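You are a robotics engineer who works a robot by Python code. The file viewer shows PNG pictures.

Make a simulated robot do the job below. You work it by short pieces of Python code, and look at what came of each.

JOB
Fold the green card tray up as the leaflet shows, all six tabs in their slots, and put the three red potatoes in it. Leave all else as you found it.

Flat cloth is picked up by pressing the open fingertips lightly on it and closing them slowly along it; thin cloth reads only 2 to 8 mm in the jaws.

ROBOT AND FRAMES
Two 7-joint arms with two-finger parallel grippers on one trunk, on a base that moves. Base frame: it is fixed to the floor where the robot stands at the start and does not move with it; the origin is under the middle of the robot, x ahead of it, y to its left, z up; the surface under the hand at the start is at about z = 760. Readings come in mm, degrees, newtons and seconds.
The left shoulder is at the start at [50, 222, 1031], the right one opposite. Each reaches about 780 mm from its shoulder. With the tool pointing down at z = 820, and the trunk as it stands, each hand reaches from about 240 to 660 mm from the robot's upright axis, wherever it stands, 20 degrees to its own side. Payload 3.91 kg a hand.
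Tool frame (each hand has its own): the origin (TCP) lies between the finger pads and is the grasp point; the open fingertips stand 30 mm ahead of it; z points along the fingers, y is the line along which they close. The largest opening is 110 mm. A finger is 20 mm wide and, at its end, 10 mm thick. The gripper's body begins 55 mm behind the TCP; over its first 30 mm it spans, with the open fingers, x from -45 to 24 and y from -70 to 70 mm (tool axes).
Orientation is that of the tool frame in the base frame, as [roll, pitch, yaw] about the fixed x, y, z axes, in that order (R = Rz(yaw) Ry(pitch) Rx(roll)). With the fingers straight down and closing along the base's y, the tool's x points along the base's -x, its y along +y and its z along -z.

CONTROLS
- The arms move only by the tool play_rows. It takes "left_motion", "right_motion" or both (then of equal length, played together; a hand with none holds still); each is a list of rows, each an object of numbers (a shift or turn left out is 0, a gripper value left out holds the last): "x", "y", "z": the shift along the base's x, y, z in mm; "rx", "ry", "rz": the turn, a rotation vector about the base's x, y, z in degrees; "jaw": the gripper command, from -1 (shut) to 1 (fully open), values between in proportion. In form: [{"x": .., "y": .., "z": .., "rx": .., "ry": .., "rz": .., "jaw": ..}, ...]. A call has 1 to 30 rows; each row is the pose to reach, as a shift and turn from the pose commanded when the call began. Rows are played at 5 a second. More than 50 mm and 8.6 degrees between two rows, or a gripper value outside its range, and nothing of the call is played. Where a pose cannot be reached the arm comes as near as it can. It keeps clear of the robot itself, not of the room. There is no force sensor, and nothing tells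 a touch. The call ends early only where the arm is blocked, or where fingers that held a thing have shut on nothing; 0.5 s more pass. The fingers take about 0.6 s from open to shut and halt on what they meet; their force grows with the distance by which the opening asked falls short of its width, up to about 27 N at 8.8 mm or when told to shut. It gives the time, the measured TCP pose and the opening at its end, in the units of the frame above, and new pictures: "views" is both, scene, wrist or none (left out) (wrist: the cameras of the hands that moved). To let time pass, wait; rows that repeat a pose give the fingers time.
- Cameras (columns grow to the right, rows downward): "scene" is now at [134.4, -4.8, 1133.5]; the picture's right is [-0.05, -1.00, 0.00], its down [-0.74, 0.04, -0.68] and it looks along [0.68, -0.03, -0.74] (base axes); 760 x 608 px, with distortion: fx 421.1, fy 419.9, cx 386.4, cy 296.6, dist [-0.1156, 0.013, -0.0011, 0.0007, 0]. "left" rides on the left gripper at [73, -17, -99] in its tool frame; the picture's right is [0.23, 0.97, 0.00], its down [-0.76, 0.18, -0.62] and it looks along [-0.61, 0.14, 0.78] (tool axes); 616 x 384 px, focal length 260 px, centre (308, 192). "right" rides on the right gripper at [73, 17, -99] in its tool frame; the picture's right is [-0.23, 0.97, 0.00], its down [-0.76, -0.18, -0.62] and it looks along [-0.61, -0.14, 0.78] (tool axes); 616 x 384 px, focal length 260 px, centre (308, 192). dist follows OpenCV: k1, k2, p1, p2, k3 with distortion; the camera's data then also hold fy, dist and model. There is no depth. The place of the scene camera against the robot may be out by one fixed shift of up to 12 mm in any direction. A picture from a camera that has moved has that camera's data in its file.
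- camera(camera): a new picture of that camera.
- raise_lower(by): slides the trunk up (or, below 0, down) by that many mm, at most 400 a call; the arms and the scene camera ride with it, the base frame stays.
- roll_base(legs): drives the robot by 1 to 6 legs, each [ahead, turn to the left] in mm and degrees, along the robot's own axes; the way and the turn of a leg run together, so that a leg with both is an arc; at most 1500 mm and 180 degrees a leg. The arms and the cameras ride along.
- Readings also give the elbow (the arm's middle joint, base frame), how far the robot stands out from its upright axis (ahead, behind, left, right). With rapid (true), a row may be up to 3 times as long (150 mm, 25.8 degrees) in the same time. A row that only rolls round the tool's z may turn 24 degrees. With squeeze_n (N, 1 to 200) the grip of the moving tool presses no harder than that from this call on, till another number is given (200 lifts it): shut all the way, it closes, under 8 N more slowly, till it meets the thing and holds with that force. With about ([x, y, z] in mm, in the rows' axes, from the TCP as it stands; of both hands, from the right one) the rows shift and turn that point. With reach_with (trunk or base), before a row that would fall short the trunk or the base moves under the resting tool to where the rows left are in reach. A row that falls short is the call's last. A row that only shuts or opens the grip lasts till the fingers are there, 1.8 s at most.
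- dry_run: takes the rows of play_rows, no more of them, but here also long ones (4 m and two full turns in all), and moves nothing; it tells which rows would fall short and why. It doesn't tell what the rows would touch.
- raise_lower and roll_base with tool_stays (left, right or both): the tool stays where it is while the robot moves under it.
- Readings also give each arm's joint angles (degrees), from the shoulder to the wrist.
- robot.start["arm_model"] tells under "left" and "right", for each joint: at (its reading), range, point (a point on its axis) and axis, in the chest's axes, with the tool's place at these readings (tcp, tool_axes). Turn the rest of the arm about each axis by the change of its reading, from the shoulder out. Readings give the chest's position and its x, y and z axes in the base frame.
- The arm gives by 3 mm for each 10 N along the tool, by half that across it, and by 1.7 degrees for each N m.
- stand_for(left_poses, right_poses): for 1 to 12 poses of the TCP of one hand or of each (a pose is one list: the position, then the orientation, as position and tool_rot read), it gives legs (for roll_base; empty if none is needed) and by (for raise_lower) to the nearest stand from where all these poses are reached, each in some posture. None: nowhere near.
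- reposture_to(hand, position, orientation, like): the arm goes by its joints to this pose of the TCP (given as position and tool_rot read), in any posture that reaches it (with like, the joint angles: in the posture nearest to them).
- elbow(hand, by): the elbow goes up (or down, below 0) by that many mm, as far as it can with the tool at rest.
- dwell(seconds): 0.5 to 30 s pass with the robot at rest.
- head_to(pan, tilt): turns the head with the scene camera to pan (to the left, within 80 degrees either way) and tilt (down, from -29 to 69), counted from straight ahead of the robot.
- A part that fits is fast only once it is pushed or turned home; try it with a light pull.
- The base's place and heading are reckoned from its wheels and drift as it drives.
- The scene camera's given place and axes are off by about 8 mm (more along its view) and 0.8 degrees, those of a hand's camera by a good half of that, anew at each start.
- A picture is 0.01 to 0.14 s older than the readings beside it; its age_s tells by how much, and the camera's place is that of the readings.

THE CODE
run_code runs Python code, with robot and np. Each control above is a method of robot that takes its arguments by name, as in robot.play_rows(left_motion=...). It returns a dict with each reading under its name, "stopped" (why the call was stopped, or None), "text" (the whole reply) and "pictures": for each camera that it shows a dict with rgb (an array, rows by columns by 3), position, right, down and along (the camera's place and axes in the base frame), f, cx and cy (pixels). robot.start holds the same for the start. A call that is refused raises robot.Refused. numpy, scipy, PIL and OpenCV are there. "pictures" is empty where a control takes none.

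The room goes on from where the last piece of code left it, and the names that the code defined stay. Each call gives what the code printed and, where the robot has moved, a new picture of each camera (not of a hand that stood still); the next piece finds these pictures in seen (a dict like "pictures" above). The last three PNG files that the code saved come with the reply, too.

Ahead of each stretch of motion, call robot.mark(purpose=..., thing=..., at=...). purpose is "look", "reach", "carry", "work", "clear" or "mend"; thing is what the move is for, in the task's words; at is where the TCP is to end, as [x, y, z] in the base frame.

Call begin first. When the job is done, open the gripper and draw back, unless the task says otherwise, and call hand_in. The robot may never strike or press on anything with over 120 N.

Request:
begin()

```text
The code runs in /workdir/runs/start0.
time: 0.0
left_position: [508.7, 149.4, 942.6]
left_tool_rot: [180.0, -0.1, 180.0]
left_width: 110.1
left_joint angles: [84.3, 26.1, -60.7, 79.6, 79.3, -115.2, 49.8]
left_elbow: [324.0, 337.5, 1010.0]
right_position: [352.3, -195.9, 953.4]
right_tool_rot: [-180.0, 0.0, 179.9]
right_width: 110.2
right_joint angles: [83.3, 49.3, -58.1, 120.8, -79.5, 115.2, -107.4]
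right_elbow: [255.7, -433.9, 1016.5]
trunk travel left (down, up): [-273.0, 210.0]
robot x, y, heading: [0.0, -3.4, -0.0]
stands out: [557.0, 293.0, 411.0, 506.0]
chest position: [-1.0, 0.9, 1031.3]
chest axes: [[1.0, 0.0, 0.0], [0.0, 1.0, 0.0], [0.0, 0.0, 1.0]]
head pan, tilt: [-2.9, 47.4]
at 0 s; pictures: scene, right, left
```

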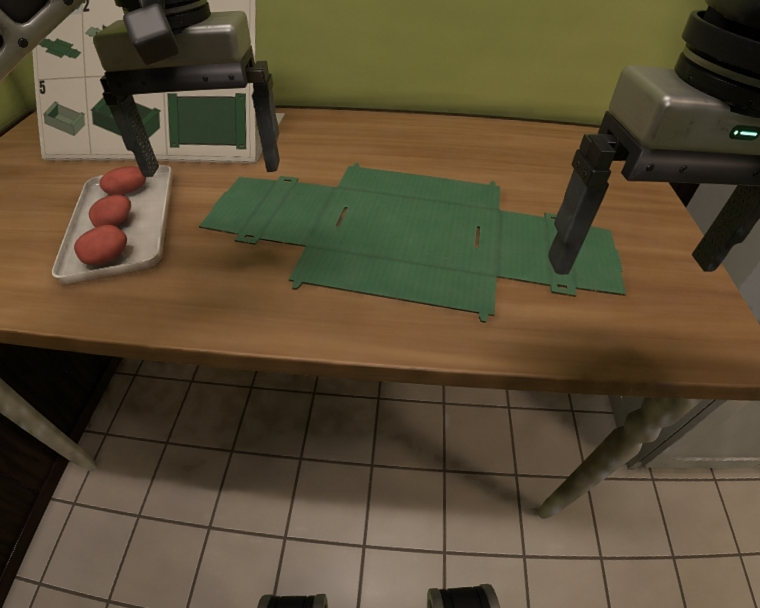

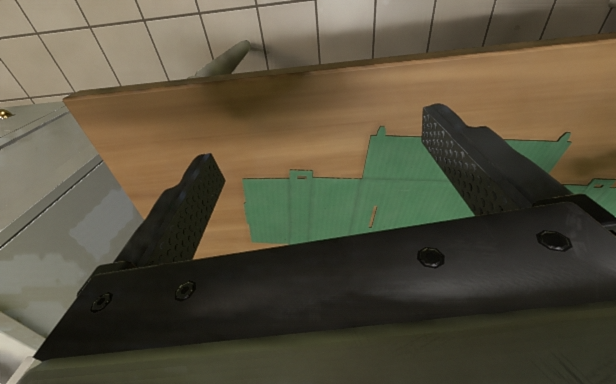

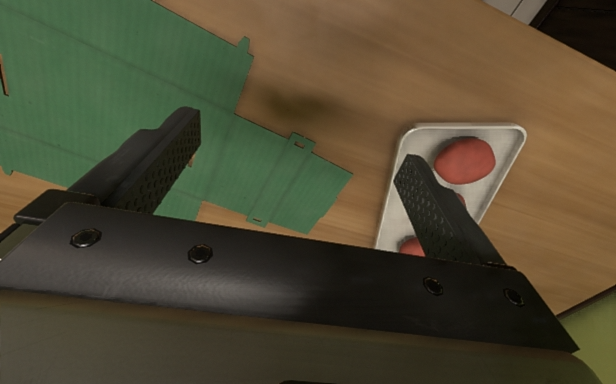

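```python
import cv2, json
from PIL import Image
print(robot.start.keys())
print(robot.start['text'])
for k,v in robot.start['pictures'].items():
    print(k,{a:b for a,b in v.items() if a!='rgb'})
print(robot.start['arm_model'])
def save(pic,name,box=None,s=1):
    im=pic['rgb'] if isinstance(pic,dict) else pic
    im=Image.fromarray(np.asarray(im).astype(np.uint8))
    if box: im=im.crop(box)
    im=im.resize((int(im.width*s),int(im.height*s)),Image.LANCZOS)
    im.save(name)
P0=robot.start['pictures']
save(P0['scene'],'a.png',(0,0,300,200),4)
save(P0['scene'],'b.png',(180,140,420,340),5)
save(P0['scene'],'c.png',(420,160,660,340),5)
```

```text
dict_keys(['stopped', 'text', 'time', 'left_position', 'left_tool_rot', 'left_width', 'left_joint angles', 'left_elbow', 'right_position', 'right_tool_rot', 'right_width', 'right_joint angles', 'right_elbow', 'trunk travel left (down, up)', 'robot x, y, heading', 'stands out', 'chest position', 'chest axes', 'head pan, tilt', 'pictures', 'arm_model'])
time: 0.0
left_position: [508.7, 149.4, 942.6]
left_tool_rot: [180.0, -0.1, 180.0]
left_width: 110.1
left_joint angles: [84.3, 26.1, -60.7, 79.6, 79.3, -115.2, 49.8]
left_elbow: [324.0, 337.5, 1010.0]
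right_position: [352.3, -195.9, 953.4]
right_tool_rot: [-180.0, 0.0, 179.9]
right_width: 110.2
right_joint angles: [83.3, 49.3, -58.1, 120.8, -79.5, 115.2, -107.4]
right_elbow: [255.7, -433.9, 1016.5]
trunk travel left (down, up): [-273.0, 210.0]
robot x, y, heading: [0.0, -3.4, -0.0]
stands out: [557.0, 293.0, 411.0, 506.0]
chest position: [-1.0, 0.9, 1031.3]
chest axes: [[1.0, 0.0, 0.0], [0.0, 1.0, 0.0], [0.0, 0.0, 1.0]]
head pan, tilt: [-2.9, 47.4]
scene {'position': array([ 134.4,   -4.8, 1133.5]), 'right': array([-0.0507, -0.9987,  0.    ]), 'down': array([-0.7354,  0.0373, -0.6766]), 'along': array([ 0.6757, -0.0343, -0.7364]), 'f': 421.1, 'cx': 386.4, 'cy': 296.6, 'fy': 419.9, 'dist': array([-0.1156,  0.013 , -0.0011,  0.0007,  0.    ]), 'model': 'radial', 'age_s': 0.042}
right {'position': array([ 280.6, -178.2, 1051.1]), 'right': array([2.271e-01, 9.739e-01, 6.000e-04]), 'down': array([ 0.7617, -0.1781,  0.6231]), 'along': array([ 0.6069, -0.1411, -0.7822]), 'f': 259.5, 'cx': 308.0, 'cy': 192.0, 'age_s': 0.041}
left {'position': array([ 435.4,  133.3, 1040. ]), 'right': array([-2.280e-01,  9.737e-01,  7.000e-04]), 'down': array([0.761 , 0.1778, 0.6238]), 'along': array([ 0.6073,  0.1428, -0.7815]), 'f': 259.5, 'cx': 308.0, 'cy': 192.0, 'age_s': 0.026}
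{'left': {'at': [84.31, 26.08, -60.73, 79.63, 79.29, -115.17, 49.82], 'range': [[-66.0, 170.0], [-23.0, 147.0], [-147.0, 147.0], [2.0, 144.0], [-164.0, 164.0], [-115.0, 115.0], [-172.0, 172.0]], 'point': [[50.0, 157.8, 0.0], [50.0, 222.2, 0.0], [129.8, 261.5, -7.9], [324.6, 337.4, -17.5], [394.4, 285.1, 18.3], [508.8, 149.7, 101.6], [508.8, 149.7, 46.6]], 'axis': [[0.0, -1.0, 0.0], [0.0991, 0.0, 0.9951], [-0.8938, -0.4396, 0.089], [0.1275, -0.4391, -0.8893], [-0.5839, 0.6916, -0.4252], [-0.7641, -0.6451, 0.0], [0.0001, -0.0001, 1.0]], 'slides': [False, False, False, False, False, False, False], 'tcp': [508.8, 149.7, -88.4], 'tool_axes': [[-1.0, 0.0001, 0.0001], [0.0001, 1.0, 0.0001], [-0.0001, 0.0001, -1.0]]}, 'right': {'at': [83.3, 49.29, -58.1, 120.8, -79.51, 115.16, -107.38], 'range': [[-66.0, 170.0], [-23.0, 147.0], [-147.0, 147.0], [2.0, 144.0], [-164.0, 164.0], [-115.0, 115.0], [-172.0, 172.0]], 'point': [[50.0, -157.8, 0.0], [50.0, -222.2, 0.0], [107.8, -289.9, -6.8], [256.8, -436.8, -13.7], [300.0, -364.5, 28.8], [352.9, -195.3, 112.1], [352.9, -195.3, 57.1]], 'axis': [[0.0, -1.0, 0.0], [-0.1167, 0.0, -0.9932], [0.6478, -0.758, -0.0761], [-0.2987, -0.3447, 0.8899], [0.2702, 0.8638, 0.4252], [-0.9544, 0.2986, -0.0001], [0.0001, 0.0, -1.0]], 'slides': [False, False, False, False, False, False, False], 'tcp': [352.9, -195.3, -77.9], 'tool_axes': [[-1.0, -0.0002, -0.0001], [-0.0002, 1.0, 0.0], [0.0001, 0.0, -1.0]]}}
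at 0 s; pictures: a.png, b.png, c.png
```

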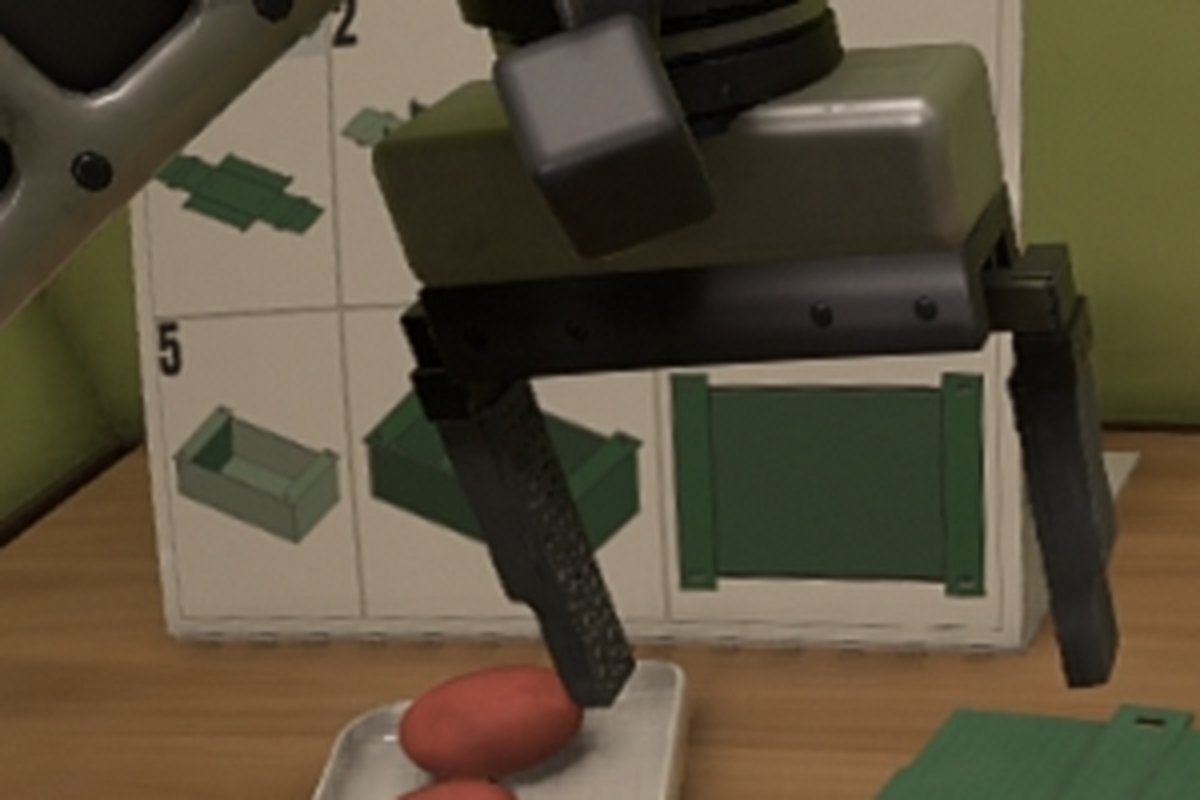

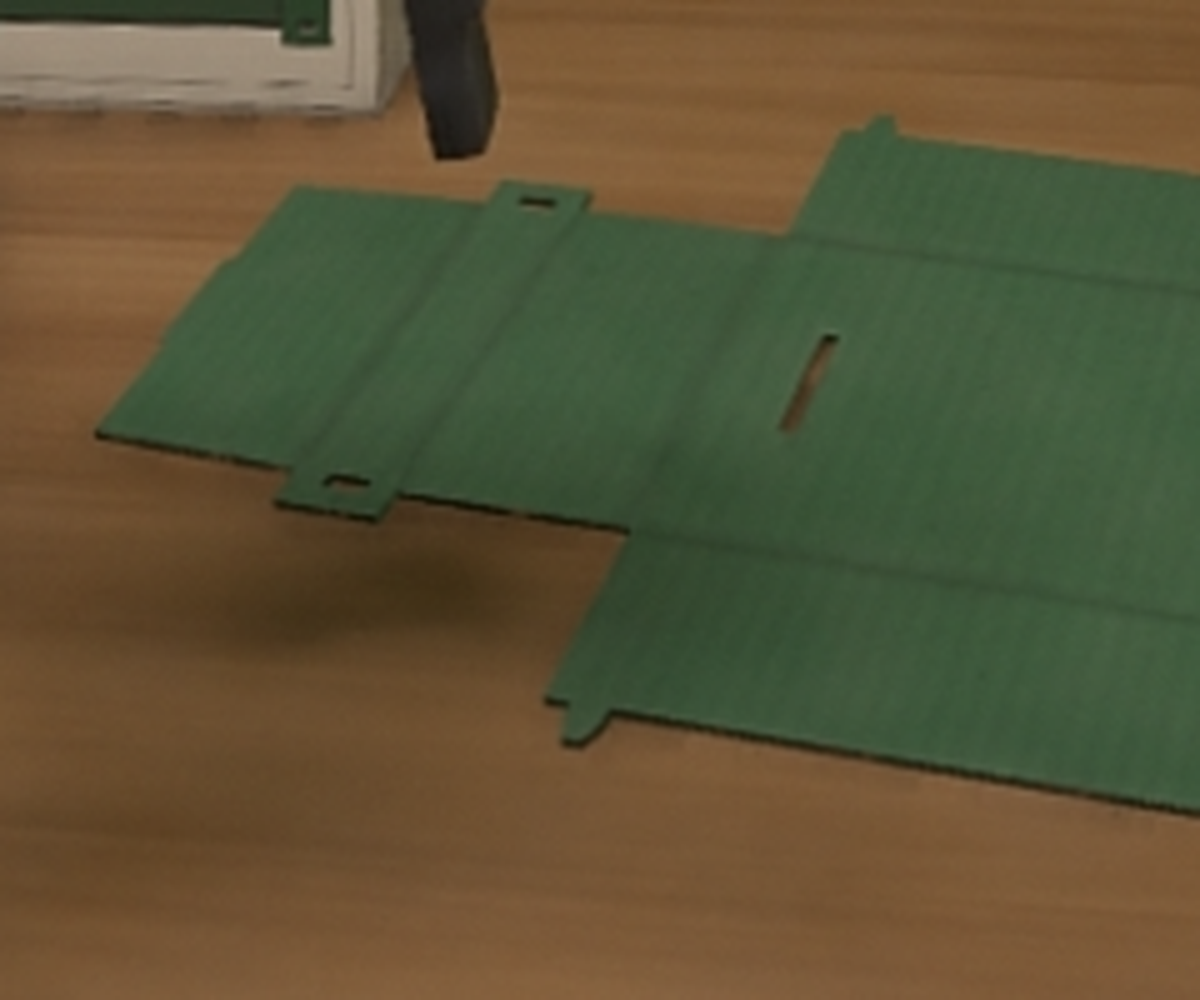

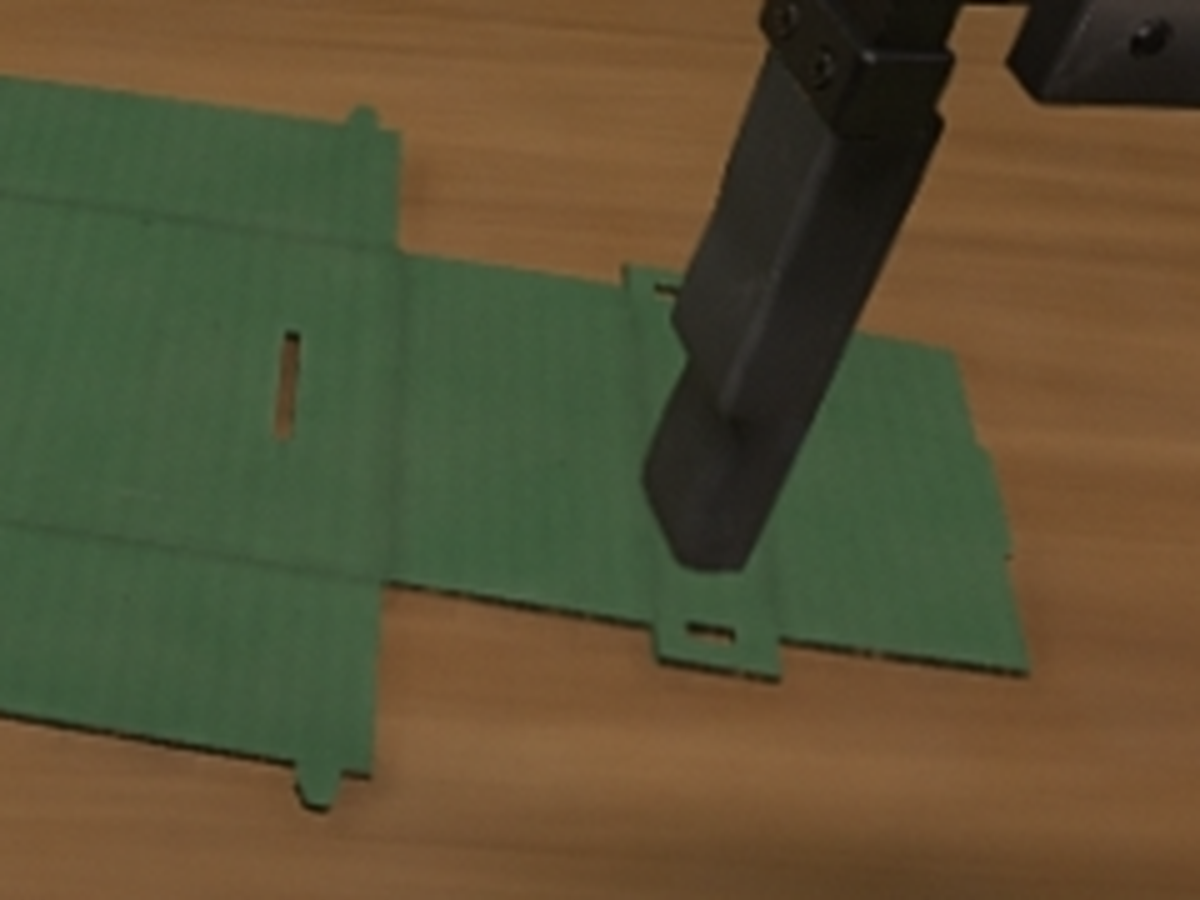

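```python
from scipy.spatial.transform import Rotation as Rot
np.set_printoptions(precision=1,suppress=True,linewidth=160)
def ray(pic,u,v):
    f=pic['f'];fy=pic.get('fy',f)
    if 'dist' in pic and pic['dist'] is not None:
        K=np.array([[f,0,pic['cx']],[0,fy,pic['cy']],[0,0,1]])
        p=cv2.undistortPointsIter(np.array([[[u,v]]],float),K,np.array(pic['dist'],float),None,None,(cv2.TERM_CRITERIA_COUNT|cv2.TERM_CRITERIA_EPS,50,1e-9))[0,0]
    else: p=[(u-pic['cx'])/f,(v-pic['cy'])/fy]
    d=np.array(pic['right'])*p[0]+np.array(pic['down'])*p[1]+np.array(pic['along'])
    return np.array(pic['position'],float),d/np.linalg.norm(d)
def onz(pic,u,v,z):
    o,d=ray(pic,u,v); return o+d*(z-o[2])/d[2]
def proj(pic,P):
    P=np.atleast_2d(P)-np.array(pic['position'])
    x=P@np.array(pic['right']);y=P@np.array(pic['down']);z=P@np.array(pic['along'])
    x=x/z;y=y/z
    if 'dist' in pic and pic['dist'] is not None:
        k1,k2,p1,p2,k3=pic['dist'];r2=x*x+y*y;k=1+k1*r2+k2*r2**2+k3*r2**3
        x,y=x*k+2*p1*x*y+p2*(r2+2*x*x),y*k+p1*(r2+2*y*y)+2*p2*x*y
    return np.c_[x*pic['f']+pic['cx'],y*pic.get('fy',pic['f'])+pic['cy']]
def tri(obs):
    A=np.zeros((3,3));b=np.zeros(3)
    for pic,u,v in obs:
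        o,d=ray(pic,u,v);M=np.eye(3)-np.outer(d,d);A+=M;b+=M@o
    p=np.linalg.solve(A,b)
    return p,[np.linalg.norm(np.cross(p-ray(pic,u,v)[0],ray(pic,u,v)[1])) for pic,u,v in obs]
S=P0['scene']
def B(x,y): return (180+x/5-.5,140+y/5-.5)
def C(x,y): return (420+x/5-.5,160+y/5-.5)
pts={'Lend near':B(96,432),'Lend far':B(297,186),'L ear near out':B(275,500),'L ear near in':B(381,516),'L ear far out':B(503,181),'L ear far in':B(593,189),
'base NL':B(630,528),'base FL':B(790,235),'nearwall L':B(546,697),'farwall L':B(842,131),'tab NL':B(574,742),'tab FL':B(884,115),'slotL n':B(787,431),'slotL f':B(831,335),
'base NR':C(386,580),'base FR':C(402,252),'nearwall R':C(372,772),'farwall R':C(400,131),'tab NR':C(317,806),'tab FR':C(364,106),'slotR n':C(283,439),'slotR f':C(292,332),
'R ear near in':C(657,657),'R ear near out':C(780,677),'R ear far in':C(624,263),'Rend near':C(1029,670),'Rend far':C(955,351)}
for k,(u,v) in pts.items(): print(k,onz(S,u,v,762))
save(P0['left'],'a.png',None,2.2);save(P0['right'],'b.png',(220,100,616,270),3.5)
```

```text
Lend near [629.8 245.3 762. ]
Lend far [761.3 211.4 762. ]
L ear near out [594.4 184.4 762. ]
L ear near in [585.4 152.8 762. ]
L ear far out [758.2 141.  762. ]
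L ear far in [750.7 110.1 762. ]
base NL [576.   82.9 762. ]
base FL [718.4  43.8 762. ]
nearwall L [511.7  98.8 762. ]
farwall L [782.4  28.2 762. ]
tab NL [495.5  90.2 762. ]
tab FL [792.3  13.8 762. ]
slotL n [616.3  41.4 762. ]
slotL f [662.6  29.7 762. ]
base NR [ 504.5 -163.4  762. ]
base FR [ 643.6 -201.3  762. ]
nearwall R [ 441.5 -145.5  762. ]
farwall R [ 709.5 -216.8  762. ]
tab NR [ 432.1 -130.5  762. ]
tab FR [ 724.6 -208.4  762. ]
slotR n [ 559.8 -147.8  762. ]
slotR f [ 606.2 -159.8  762. ]
R ear near in [ 474.4 -225.4  762. ]
R ear near out [ 466.2 -254.6  762. ]
R ear far in [ 636.2 -268.4  762. ]
Rend near [ 465.1 -321.3  762. ]
Rend far [ 591.6 -356.4  762. ]
at 0 s; pictures: a.png, b.png
```

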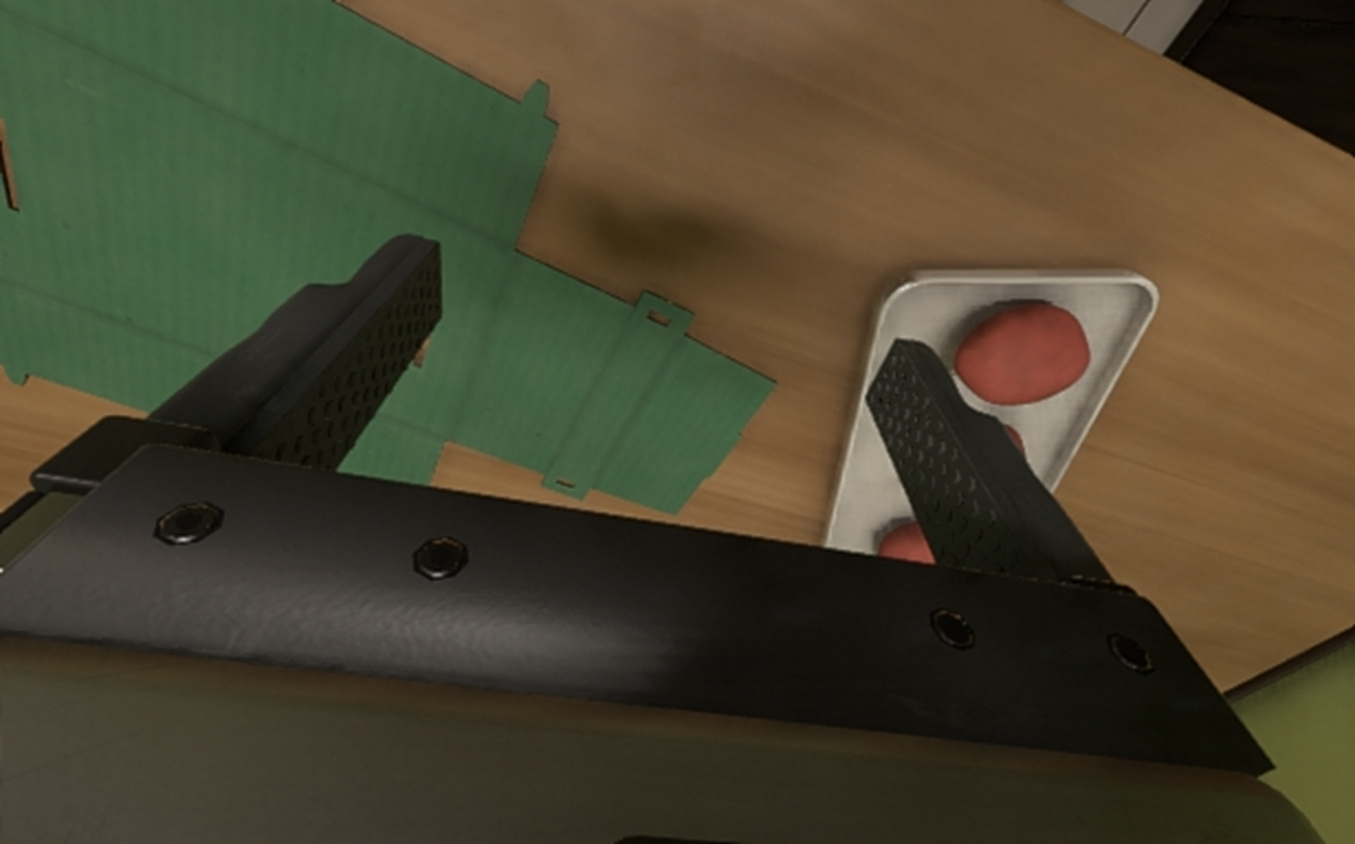

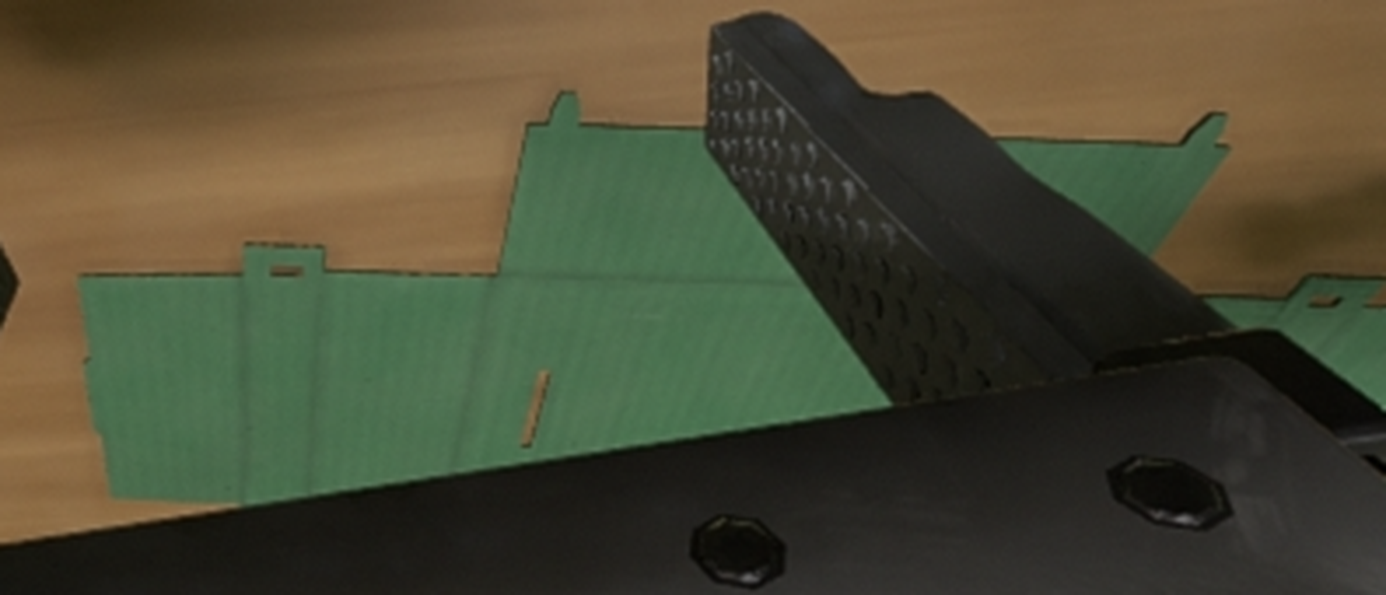

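```python
ST={'r':robot.start}
def Rm(rpy): return Rot.from_euler('xyz',rpy,degrees=True)
CMD={h:[np.array(robot.start[h+'_position'],float),Rm(robot.start[h+'_tool_rot'])] for h in('left','right')}
for uv in [(0,328),(380,368),(760,388),(667,183),(300,108),(600,125)]: print(onz(S,*uv,760))
robot.mark(purpose='look',thing='leaflet',at=[330,270,943])
n=6
rows=[{'x':-179*t,'y':121*t} for t in [(1-np.cos(np.pi*(i+1)/8))/2 for i in range(8)]]
r=robot.play_rows(left_motion=rows);print(r['text'])
r=robot.head_to(pan=22,tilt=28);print(r['text'])
L1=r['pictures']['scene']
save(L1,'a.png',None,1.5)
```

```text
[447.3 465.6 760. ]
[375.9 -10.4 760. ]
[ 318.9 -425.1  760. ]
[ 721.2 -524.5  760. ]
[1038.6  135.8  760. ]
[ 942.5 -493.3  760. ]
time: 2.1
left_position: [329.9, 271.4, 943.2]
left_tool_rot: [180.0, 0.0, 180.0]
left_width: 110.1
left_joint angles: [98.2, 70.1, -76.1, 125.9, 105.3, -105.6, 58.2]
left_elbow: [167.1, 493.9, 1054.6]
right_position: [352.4, -196.0, 953.4]
right_tool_rot: [-180.0, 0.0, 179.9]
right_width: 110.2
right_joint angles: [83.6, 49.2, -58.0, 120.6, -79.2, 115.4, -107.3]
right_elbow: [255.3, -436.5, 1014.2]
left joints allow a turn about the tool's z of: [230.0, -110.0]
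trunk travel left (down, up): [-273.0, 210.0]
robot x, y, heading: [0.0, -3.4, -0.0]
stands out: [398.0, 293.0, 560.0, 506.0]
chest position: [0.3, -0.2, 1029.3]
chest axes: [[1.0, 0.0, 0.0], [0.0, 1.0, 0.0], [0.0, 0.0, 1.0]]
head pan, tilt: [-2.9, 47.4]
time: 3.4
left_position: [330.3, 271.3, 943.1]
left_tool_rot: [180.0, -0.1, 180.0]
left_width: 110.1
left_joint angles: [98.2, 70.0, -76.2, 125.8, 105.3, -105.6, 58.2]
left_elbow: [170.6, 497.0, 1052.7]
right_position: [352.4, -195.9, 953.4]
right_tool_rot: [-180.0, 0.0, 179.9]
right_width: 110.2
right_joint angles: [83.6, 49.2, -58.0, 120.6, -79.2, 115.4, -107.3]
right_elbow: [255.3, -436.5, 1014.2]
trunk travel left (down, up): [-273.0, 210.0]
robot x, y, heading: [0.0, -3.4, -0.0]
stands out: [398.0, 293.0, 560.0, 506.0]
chest position: [0.3, -0.2, 1029.3]
chest axes: [[1.0, 0.0, 0.0], [0.0, 1.0, 0.0], [0.0, 0.0, 1.0]]
head pan, tilt: [21.9, 28.1]
at 3 s; pictures: scene, left, a.png
```

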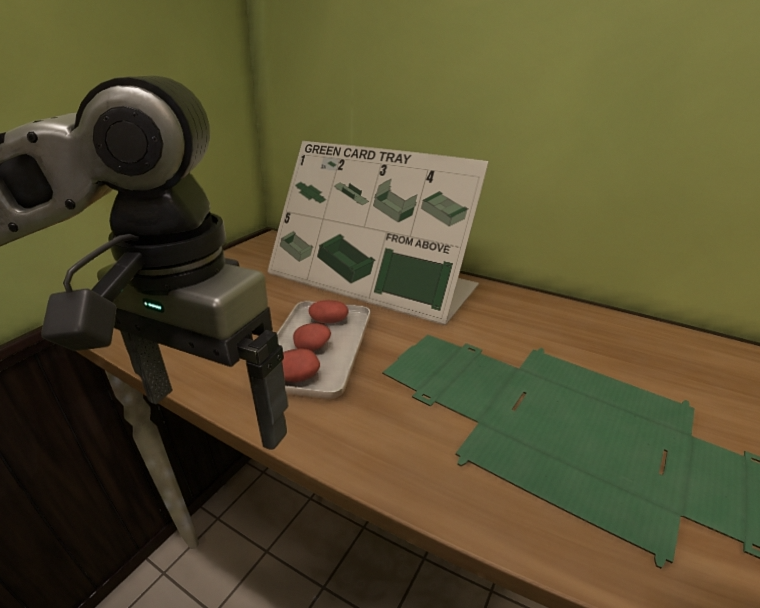

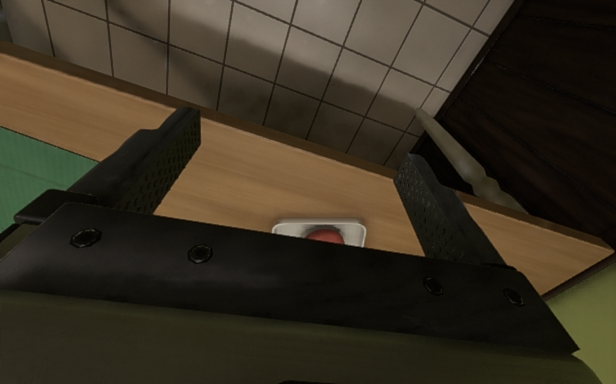

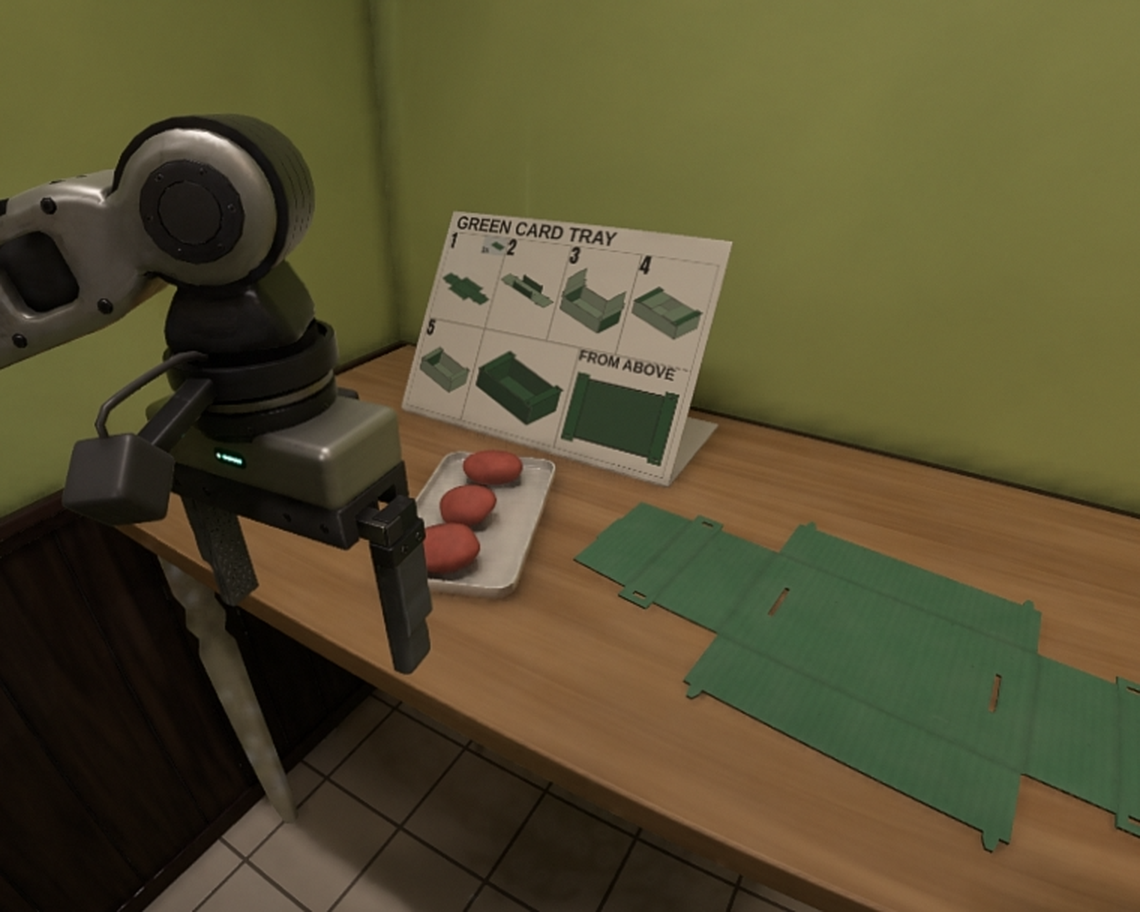

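```python
def avg(cam,n=6):
    ps=[robot.camera(camera=cam)['pictures'][cam] for i in range(n)]
    p=dict(ps[-1]);p['rgb']=np.mean([q['rgb'].astype(float) for q in ps],0).round().astype(np.uint8);return p
L1=avg('scene',6)
save(L1,'a.png',(260,130,500,330),6)
save(L1,'b.png',(370,320,760,580),3.5)
```

```text
at 3 s; pictures: a.png, b.png
```

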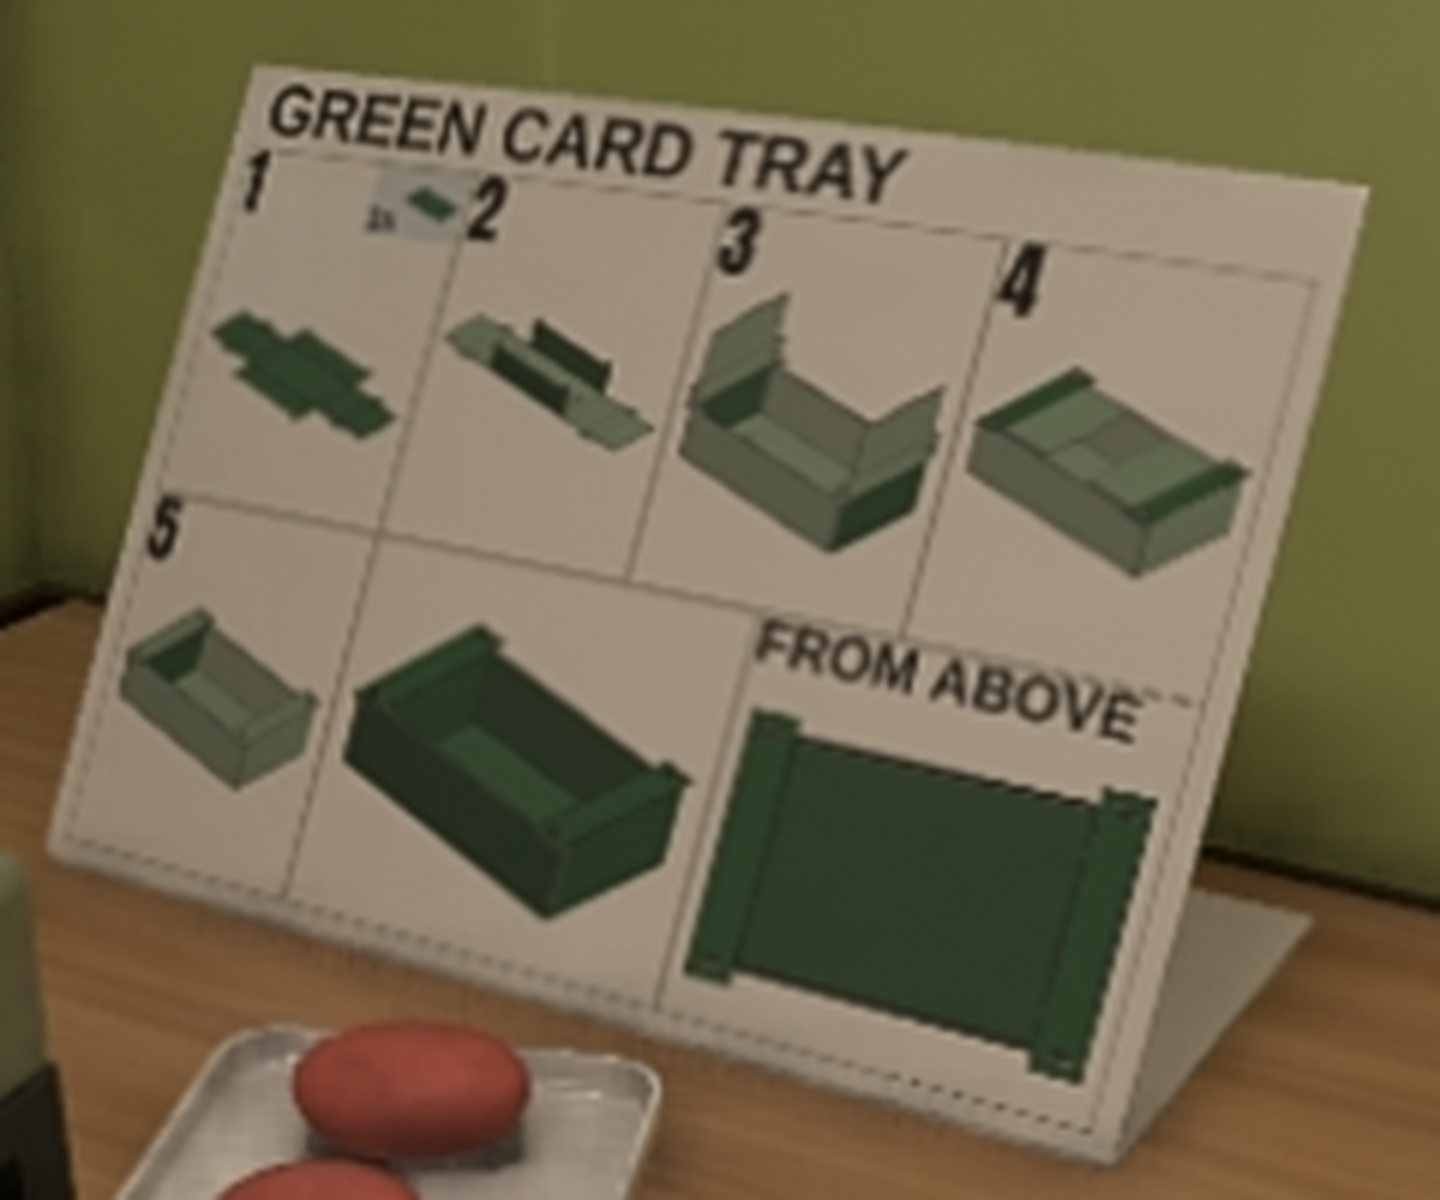

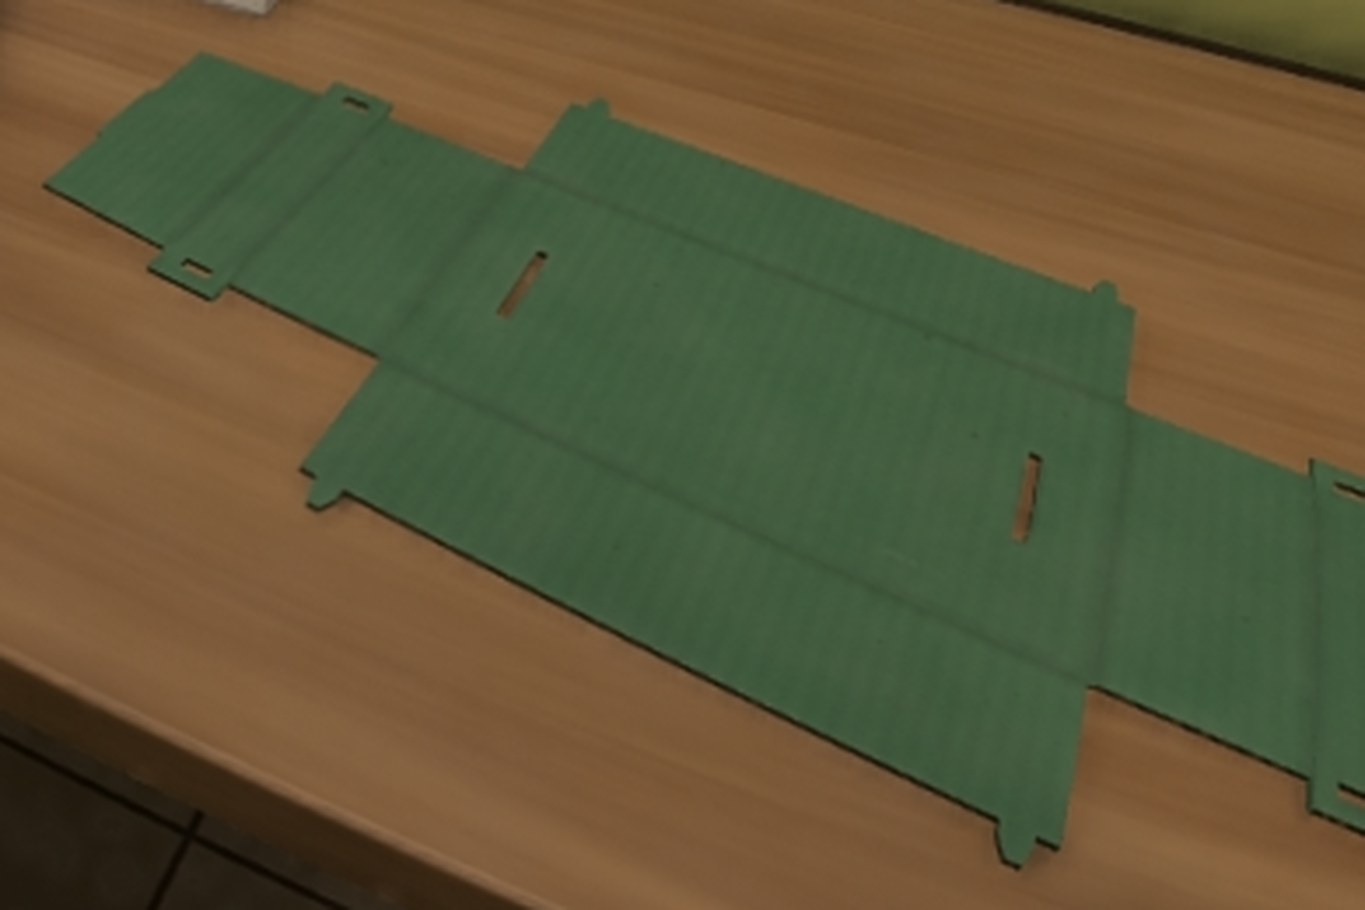

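```python
from scipy.optimize import least_squares
from scipy.ndimage import map_coordinates, gaussian_filter
import copy
# tray frame: x short axis (away from robot), y long axis (left), z up ; mid-plane of the card at z=0
M=dict(cx=610.5,cy=-59.5,cz=761.5,yaw=-15.7,Lh=128,Wh=73,H=66,Lw=128,We=73,He=68,G=31,Hi=66,Wi=68,E=83,
       tabc=112,tabw0=7,tabw1=3.5,tabh=13,sx=73,sw=2.5,s0=8,s1=23,by=96,bw=2.7,bl=24,ith=3,itw=22,t=2.5,
       aN=3,aF=3,aL1=3,aL2=0,aL3=0,aR1=3,aR2=0,aR3=0,tx=0,ty=0)
def panels(M):
    R=(Rot.from_euler('z',M['yaw'],degrees=True)*Rot.from_euler('xy',[M['tx'],M['ty']],degrees=True)).as_matrix();c=np.array([M['cx'],M['cy'],M['cz']])
    ex,ey,ez=R.T;out={'B':(c,ex,ey,ez)}
    for n,s in(('N',-1),('F',1)):
        a=np.radians(M['a'+n]);d=s*ex*np.cos(a)+ez*np.sin(a);nn=-s*ex*np.sin(a)+ez*np.cos(a)
        out[n]=(c+s*ex*M['Wh'],ey,d,nn)
    for n,s in(('L',1),('R',-1)):
        o=c+s*ey*M['Lh'];a=0
        for i,l in zip('123',(M['He'],M['G'],M['Hi'])):
            a+=np.radians(M['a'+n+i]);d=s*ey*np.cos(a)+ez*np.sin(a);nn=-s*ey*np.sin(a)+ez*np.cos(a)
            out[n+i]=(o,ex,d,nn);o=o+d*l
    return out
def outlines(M):
    # list of (panel, p0, p1, outward2d, kind)
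    E=[]
    def add(p,a,b,o,k='e',mirror=True):
        E.append((p,np.array(a,float),np.array(b,float),np.array(o,float),k))
        if mirror:
            m=np.array([-1,1]);E.append((p,np.array(a)*m*1.,np.array(b)*m*1.,np.array(o)*m*1.,k))
    H=M['H'];tc=M['tabc']
    for p in 'NF':
        add(p,(M['Lw'],0),(M['Lw'],H),(1,0));add(p,(M['Lw'],H),(tc+M['tabw0'],H),(0,1));add(p,(0,H),(tc-M['tabw0'],H),(0,1))
        add(p,(tc+M['tabw0'],H),(tc+M['tabw1'],H+M['tabh']),(1,0));add(p,(tc-M['tabw0'],H),(tc-M['tabw1'],H+M['tabh']),(-1,0));add(p,(tc-M['tabw1'],H+M['tabh']),(tc+M['tabw1'],H+M['tabh']),(0,1))
        add(p,(0,0),(M['Lw'],0),(0,0),'c')
    for p in 'LR':
        add(p+'1',(M['We'],0),(M['We'],M['He']),(1,0))
        add(p+'2',(M['E'],0),(M['E'],M['G']),(1,0));add(p+'2',(M['We'],0),(M['E'],0),(0,-1));add(p+'2',(M['Wi'],M['G']),(M['E'],M['G']),(0,1))
        a,b=M['sx']-M['sw'],M['sx']+M['sw']
        add(p+'2',(a,M['s0']),(a,M['s1']),(1,0),'s');add(p+'2',(b,M['s0']),(b,M['s1']),(-1,0),'s');add(p+'2',(a,M['s0']),(b,M['s0']),(0,1),'s');add(p+'2',(a,M['s1']),(b,M['s1']),(0,-1),'s')
        add(p+'3',(M['Wi'],0),(M['Wi'],M['Hi']),(1,0));add(p+'3',(M['Wi'],M['Hi']),(M['itw'],M['Hi']),(0,1));add(p+'3',(0,M['Hi']+M['ith']),(M['itw'],M['Hi']+M['ith']),(0,1))
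        for i in '123': add(p+i,(0,0),(M['Wi'],0),(0,0),'c')
    for s in(1,-1):
        a,b=s*(M['by']-M['bw']),s*(M['by']+M['bw'])
        add('B',(0,a),(M['bl'],a),(0,s),'s');add('B',(0,b),(M['bl'],b),(0,-s),'s');add('B',(M['bl'],a),(M['bl'],b),(-1,0),'s')
    return E
CAL={'scene':np.zeros(6),'left':np.zeros(6),'right':np.zeros(6)}
def cal(pic,name,c=None):
    c=CAL[name] if c is None else c
    A=np.c_[pic['right'],pic['down'],pic['along']];q=dict(pic)
    q['position']=np.array(pic['position'])+A@c[:3];A=A@Rot.from_rotvec(c[3:6],degrees=True).as_matrix()
    q['right'],q['down'],q['along']=A.T;return q
def overlay(pic,name,M,fn,box=None,s=3,extra=None):
    q=cal(pic,name);im=Image.fromarray(pic['rgb'].astype(np.uint8));box=box or (0,0,im.width,im.height)
    im=im.crop(box);im=np.array(im.resize((int(im.width*s),int(im.height*s)),Image.LANCZOS));Pn=panels(M)
    def px(P): return ((proj(q,P)+.5-np.array(box[:2]))*s-.5)
    for p,a,b,o,k in outlines(M):
        O,e1,e2,n=Pn[p];T=np.linspace(0,1,6)[:,None];w=a+(b-a)*T;P=O+w[:,:1]*e1+w[:,1:]*e2
        P=P+n*M['t']/2*np.sign(n@(q['position']-O))
        if ((P-q['position'])@q['along']).min()<15: continue
        cv2.polylines(im,[(px(P)*16).astype(np.int32)],False,(255,255,0) if k!='c' else (0,255,255),1,cv2.LINE_AA,4)
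    if extra is not None:
        for P in px(np.array(extra)): cv2.circle(im,tuple(int(x) for x in P),3,(255,0,255),-1)
    Image.fromarray(im).save(fn)
overlay(S,'scene',M,'a.png',(180,140,660,340),3);overlay(P0['left'],'left',M,'b.png',(0,0,400,260),3);overlay(P0['right'],'right',M,'c.png',(220,100,616,270),3)
```

```text
at 3 s; pictures: a.png, b.png, c.png
```

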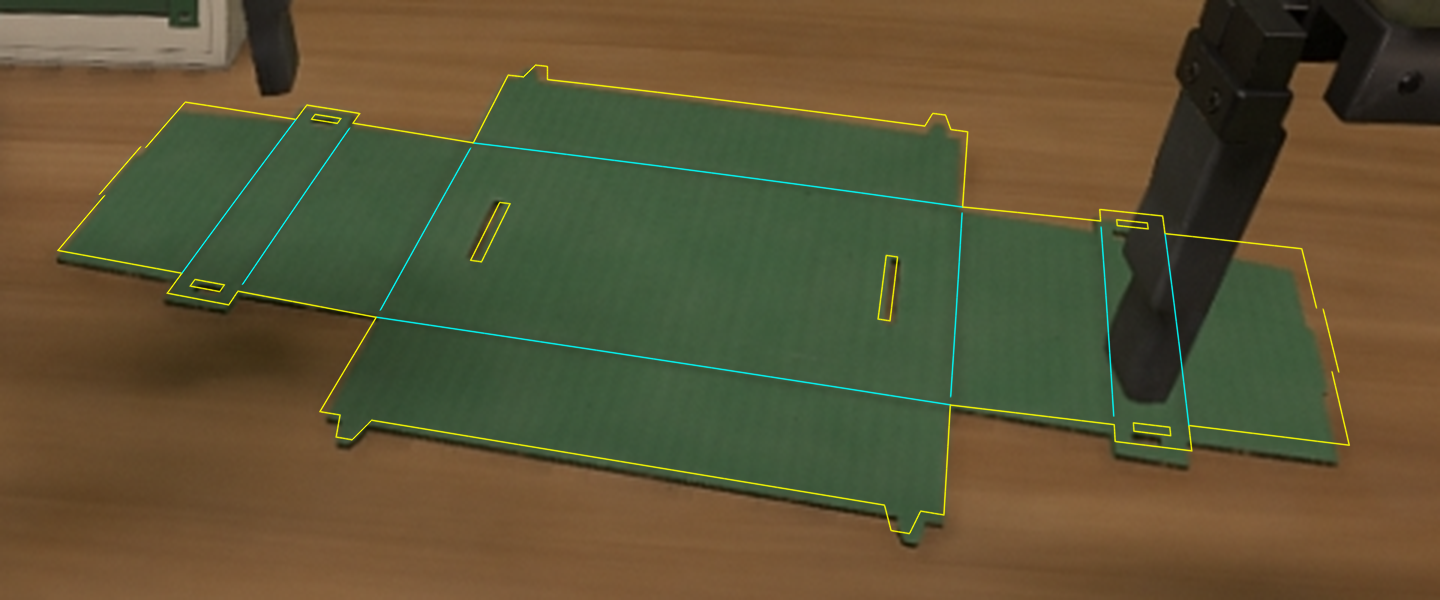

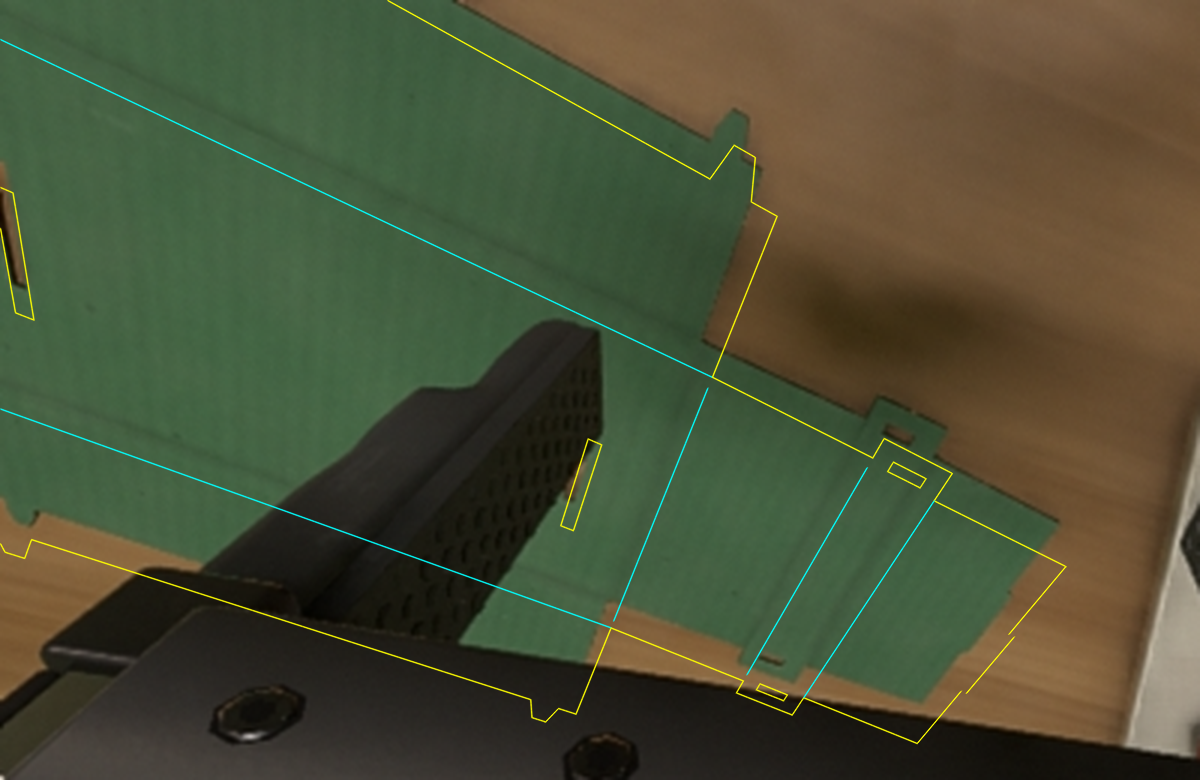

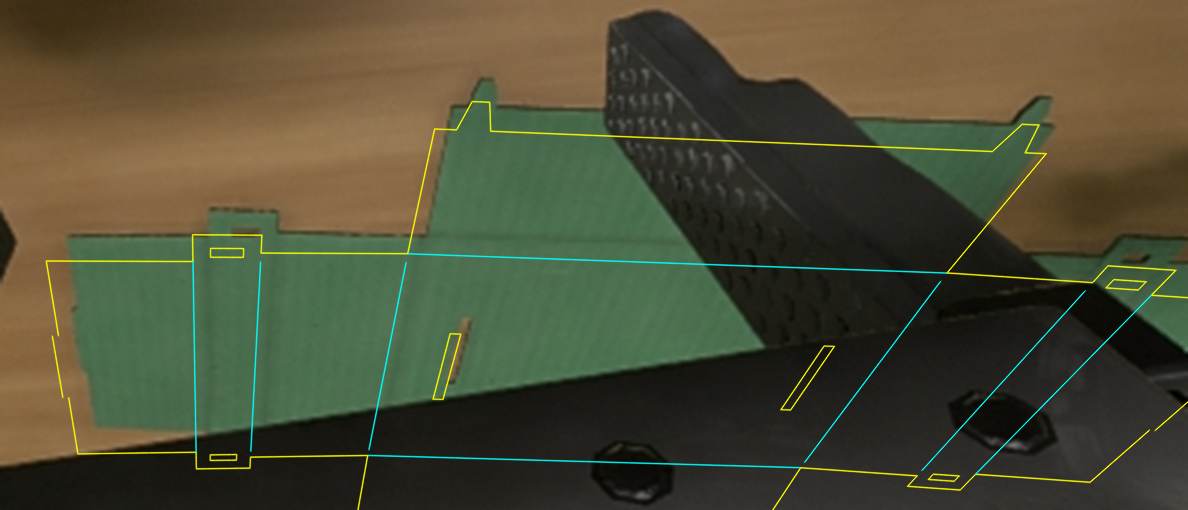

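```python
def keypts(M):
    Pn=panels(M)
    def w(p,a,b): O,e1,e2,n=Pn[p];return O+a*e1+b*e2+n*M['t']/2
    K={}
    for e,s in(('L',1),('R',-1)):
        for nm,N,q in(('near','N',-1),('far','F',1)):
            K[f'{e}end {nm}']=w(e+'3',q*M['Wi'],M['Hi']);K[f'{e} ear {nm} out']=w(e+'2',q*M['E'],M['G']);K[f'{e} ear {nm} in']=w(e+'2',q*M['E'],0)
            K[f'base {N}{e}']=w('B',q*M['We'],s*M['Lw']);K[f'{nm}wall {e}']=w(N,s*M['Lw'],M['H']);K[f'tab {N}{e}']=w(N,s*M['tabc'],M['H']+M['tabh'])
            K[f'slot{e} {nm[0]}']=w('B',q*M['bl'],s*M['by'])
    return K
def sc(d,s,o=(0,0)): return {k:(o[0]+x/s-.5,o[1]+y/s-.5) for k,(x,y) in d.items()}
pl=sc({'tab NL':(741,113),'nearwall L':(761,169),'base NL':(705,342),'L ear near in':(879,398),'L ear near out':(946,429),'Lend near':(1058,522),'Lend far':(923,701),'L ear far out':(795,681),'L ear far in':(739,663),'base FL':(609,602),'tab FR':(22,524),'slotR f':(20,286)},3)
pr=sc({'Rend near':(79,276),'Rend far':(112,497),'R ear near out':(244,245),'R ear near in':(324,248),'base NR':(499,275),'nearwall R':(528,125),'tab NR':(568,93),'tab NL':(1218,115),'nearwall L':(1230,147),'slotR n':(544,370),'slotR f':(526,446),'L ear near in':(1309,277)},3.5,(220,100))
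p2=sc({'Lend near':(43,183),'Lend far':(204,52),'L ear near out':(147,266),'L ear near in':(213,296),'L ear far out':(336,81),'L ear far in':(393,103),'base NL':(380,357),'base FL':(524,169),'nearwall L':(299,467),'farwall L':(573,102),'tab NL':(313,504),'tab FL':(602,99),'base NR':(1088,684),'base FR':(1127,405),'nearwall R':(1059,845),'farwall R':(1135,309),'tab NR':(1011,861),'tab FR':(1106,282),'R ear near in':(1309,806),'R ear far in':(1311,458)},3.5,(370,320))
OBS=[(S,'scene',pts),(P0['left'],'left',pl),(P0['right'],'right',pr),(L1,'scene',p2)]
SIG={'scene':np.array([7,7,10,.6,.6,.6]),'left':np.array([3,3,4,.35,.35,.35]),'right':np.array([3,3,4,.35,.35,.35])}
free=['cx','cy','cz','yaw','Lh','Wh','H','He','G','Hi','Wi','E','tabc','tabh','by','bl','aN','aF','aL1','aL2','aL3','aR1','aR2','aR3']
def unpack(x):
    m=dict(M);m.update(zip(free,x));m['Lw']=m['Lh'];m['We']=m['Wh'];c=x[len(free):].reshape(3,6);return m,dict(zip(('scene','left','right'),c))
def res(x):
    m,c=unpack(x);K=keypts(m);r=[]
    for pic,n,d in OBS:
        q=cal(pic,n,c[n]);r+=list(((proj(q,[K[k] for k in d])-np.array(list(d.values())))/.4).ravel())
    for n in c: r+=list(c[n]/SIG[n])
    r.append((m['cz']-761.5)/5)
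    r+=[m[k]/8 for k in('aL2','aL3','aR2','aR3')]
    return r
s=least_squares(res,np.r_[[M[k] for k in free],np.zeros(18)],loss='soft_l1')
m,c=unpack(s.x);sd=np.sqrt(np.diag(np.linalg.inv(s.jac.T@s.jac)))
print({k:(round(m[k],1),round(e,1)) for k,e in zip(free,sd)});print(c,np.std(s.fun))
M=m;CAL.update(c)
overlay(S,'scene',M,'a.png',(180,140,660,340),3);overlay(P0['left'],'left',M,'b.png',(0,0,400,260),3);overlay(P0['right'],'right',M,'c.png',(220,100,616,270),3)
```

```text
{'cx': (np.float64(592.9), np.float64(3.9)), 'cy': (np.float64(-56.9), np.float64(2.3)), 'cz': (np.float64(764.3), np.float64(3.6)), 'yaw': (np.float64(-15.0), np.float64(0.1)), 'Lh': (np.float64(121.6), np.float64(0.9)), 'Wh': (np.float64(69.7), np.float64(0.6)), 'H': (np.float64(62.4), np.float64(0.7)), 'He': (np.float64(66.4), np.float64(0.5)), 'G': (np.float64(29.9), np.float64(0.4)), 'Hi': (np.float64(63.5), np.float64(0.6)), 'Wi': (np.float64(63.2), np.float64(0.6)), 'E': (np.float64(79.7), np.float64(0.6)), 'tabc': (np.float64(110.0), np.float64(0.8)), 'tabh': (np.float64(11.8), np.float64(0.3)), 'by': (np.float64(93.9), np.float64(0.7)), 'bl': (np.float64(22.5), np.float64(0.4)), 'aN': (np.float64(-0.3), np.float64(0.4)), 'aF': (np.float64(-0.2), np.float64(0.4)), 'aL1': (np.float64(0.5), np.float64(0.4)), 'aL2': (np.float64(-1.5), np.float64(1.2)), 'aL3': (np.float64(0.8), np.float64(1.2)), 'aR1': (np.float64(-0.3), np.float64(0.4)), 'aR2': (np.float64(-0.3), np.float64(1.4)), 'aR3': (np.float64(1.0), np.float64(1.7))}
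{'scene': array([-7.4,  0.4, 11.4, -0.6,  0.8, -0.7]), 'left': array([ 0.2, -0.1, -1.4,  0.3, -0.2,  0.3]), 'right': array([-2.1, -0.4,  3.5,  0. ,  0. , -0.1])} 0.732505995011718
at 3 s; pictures: a.png, b.png, c.png
```

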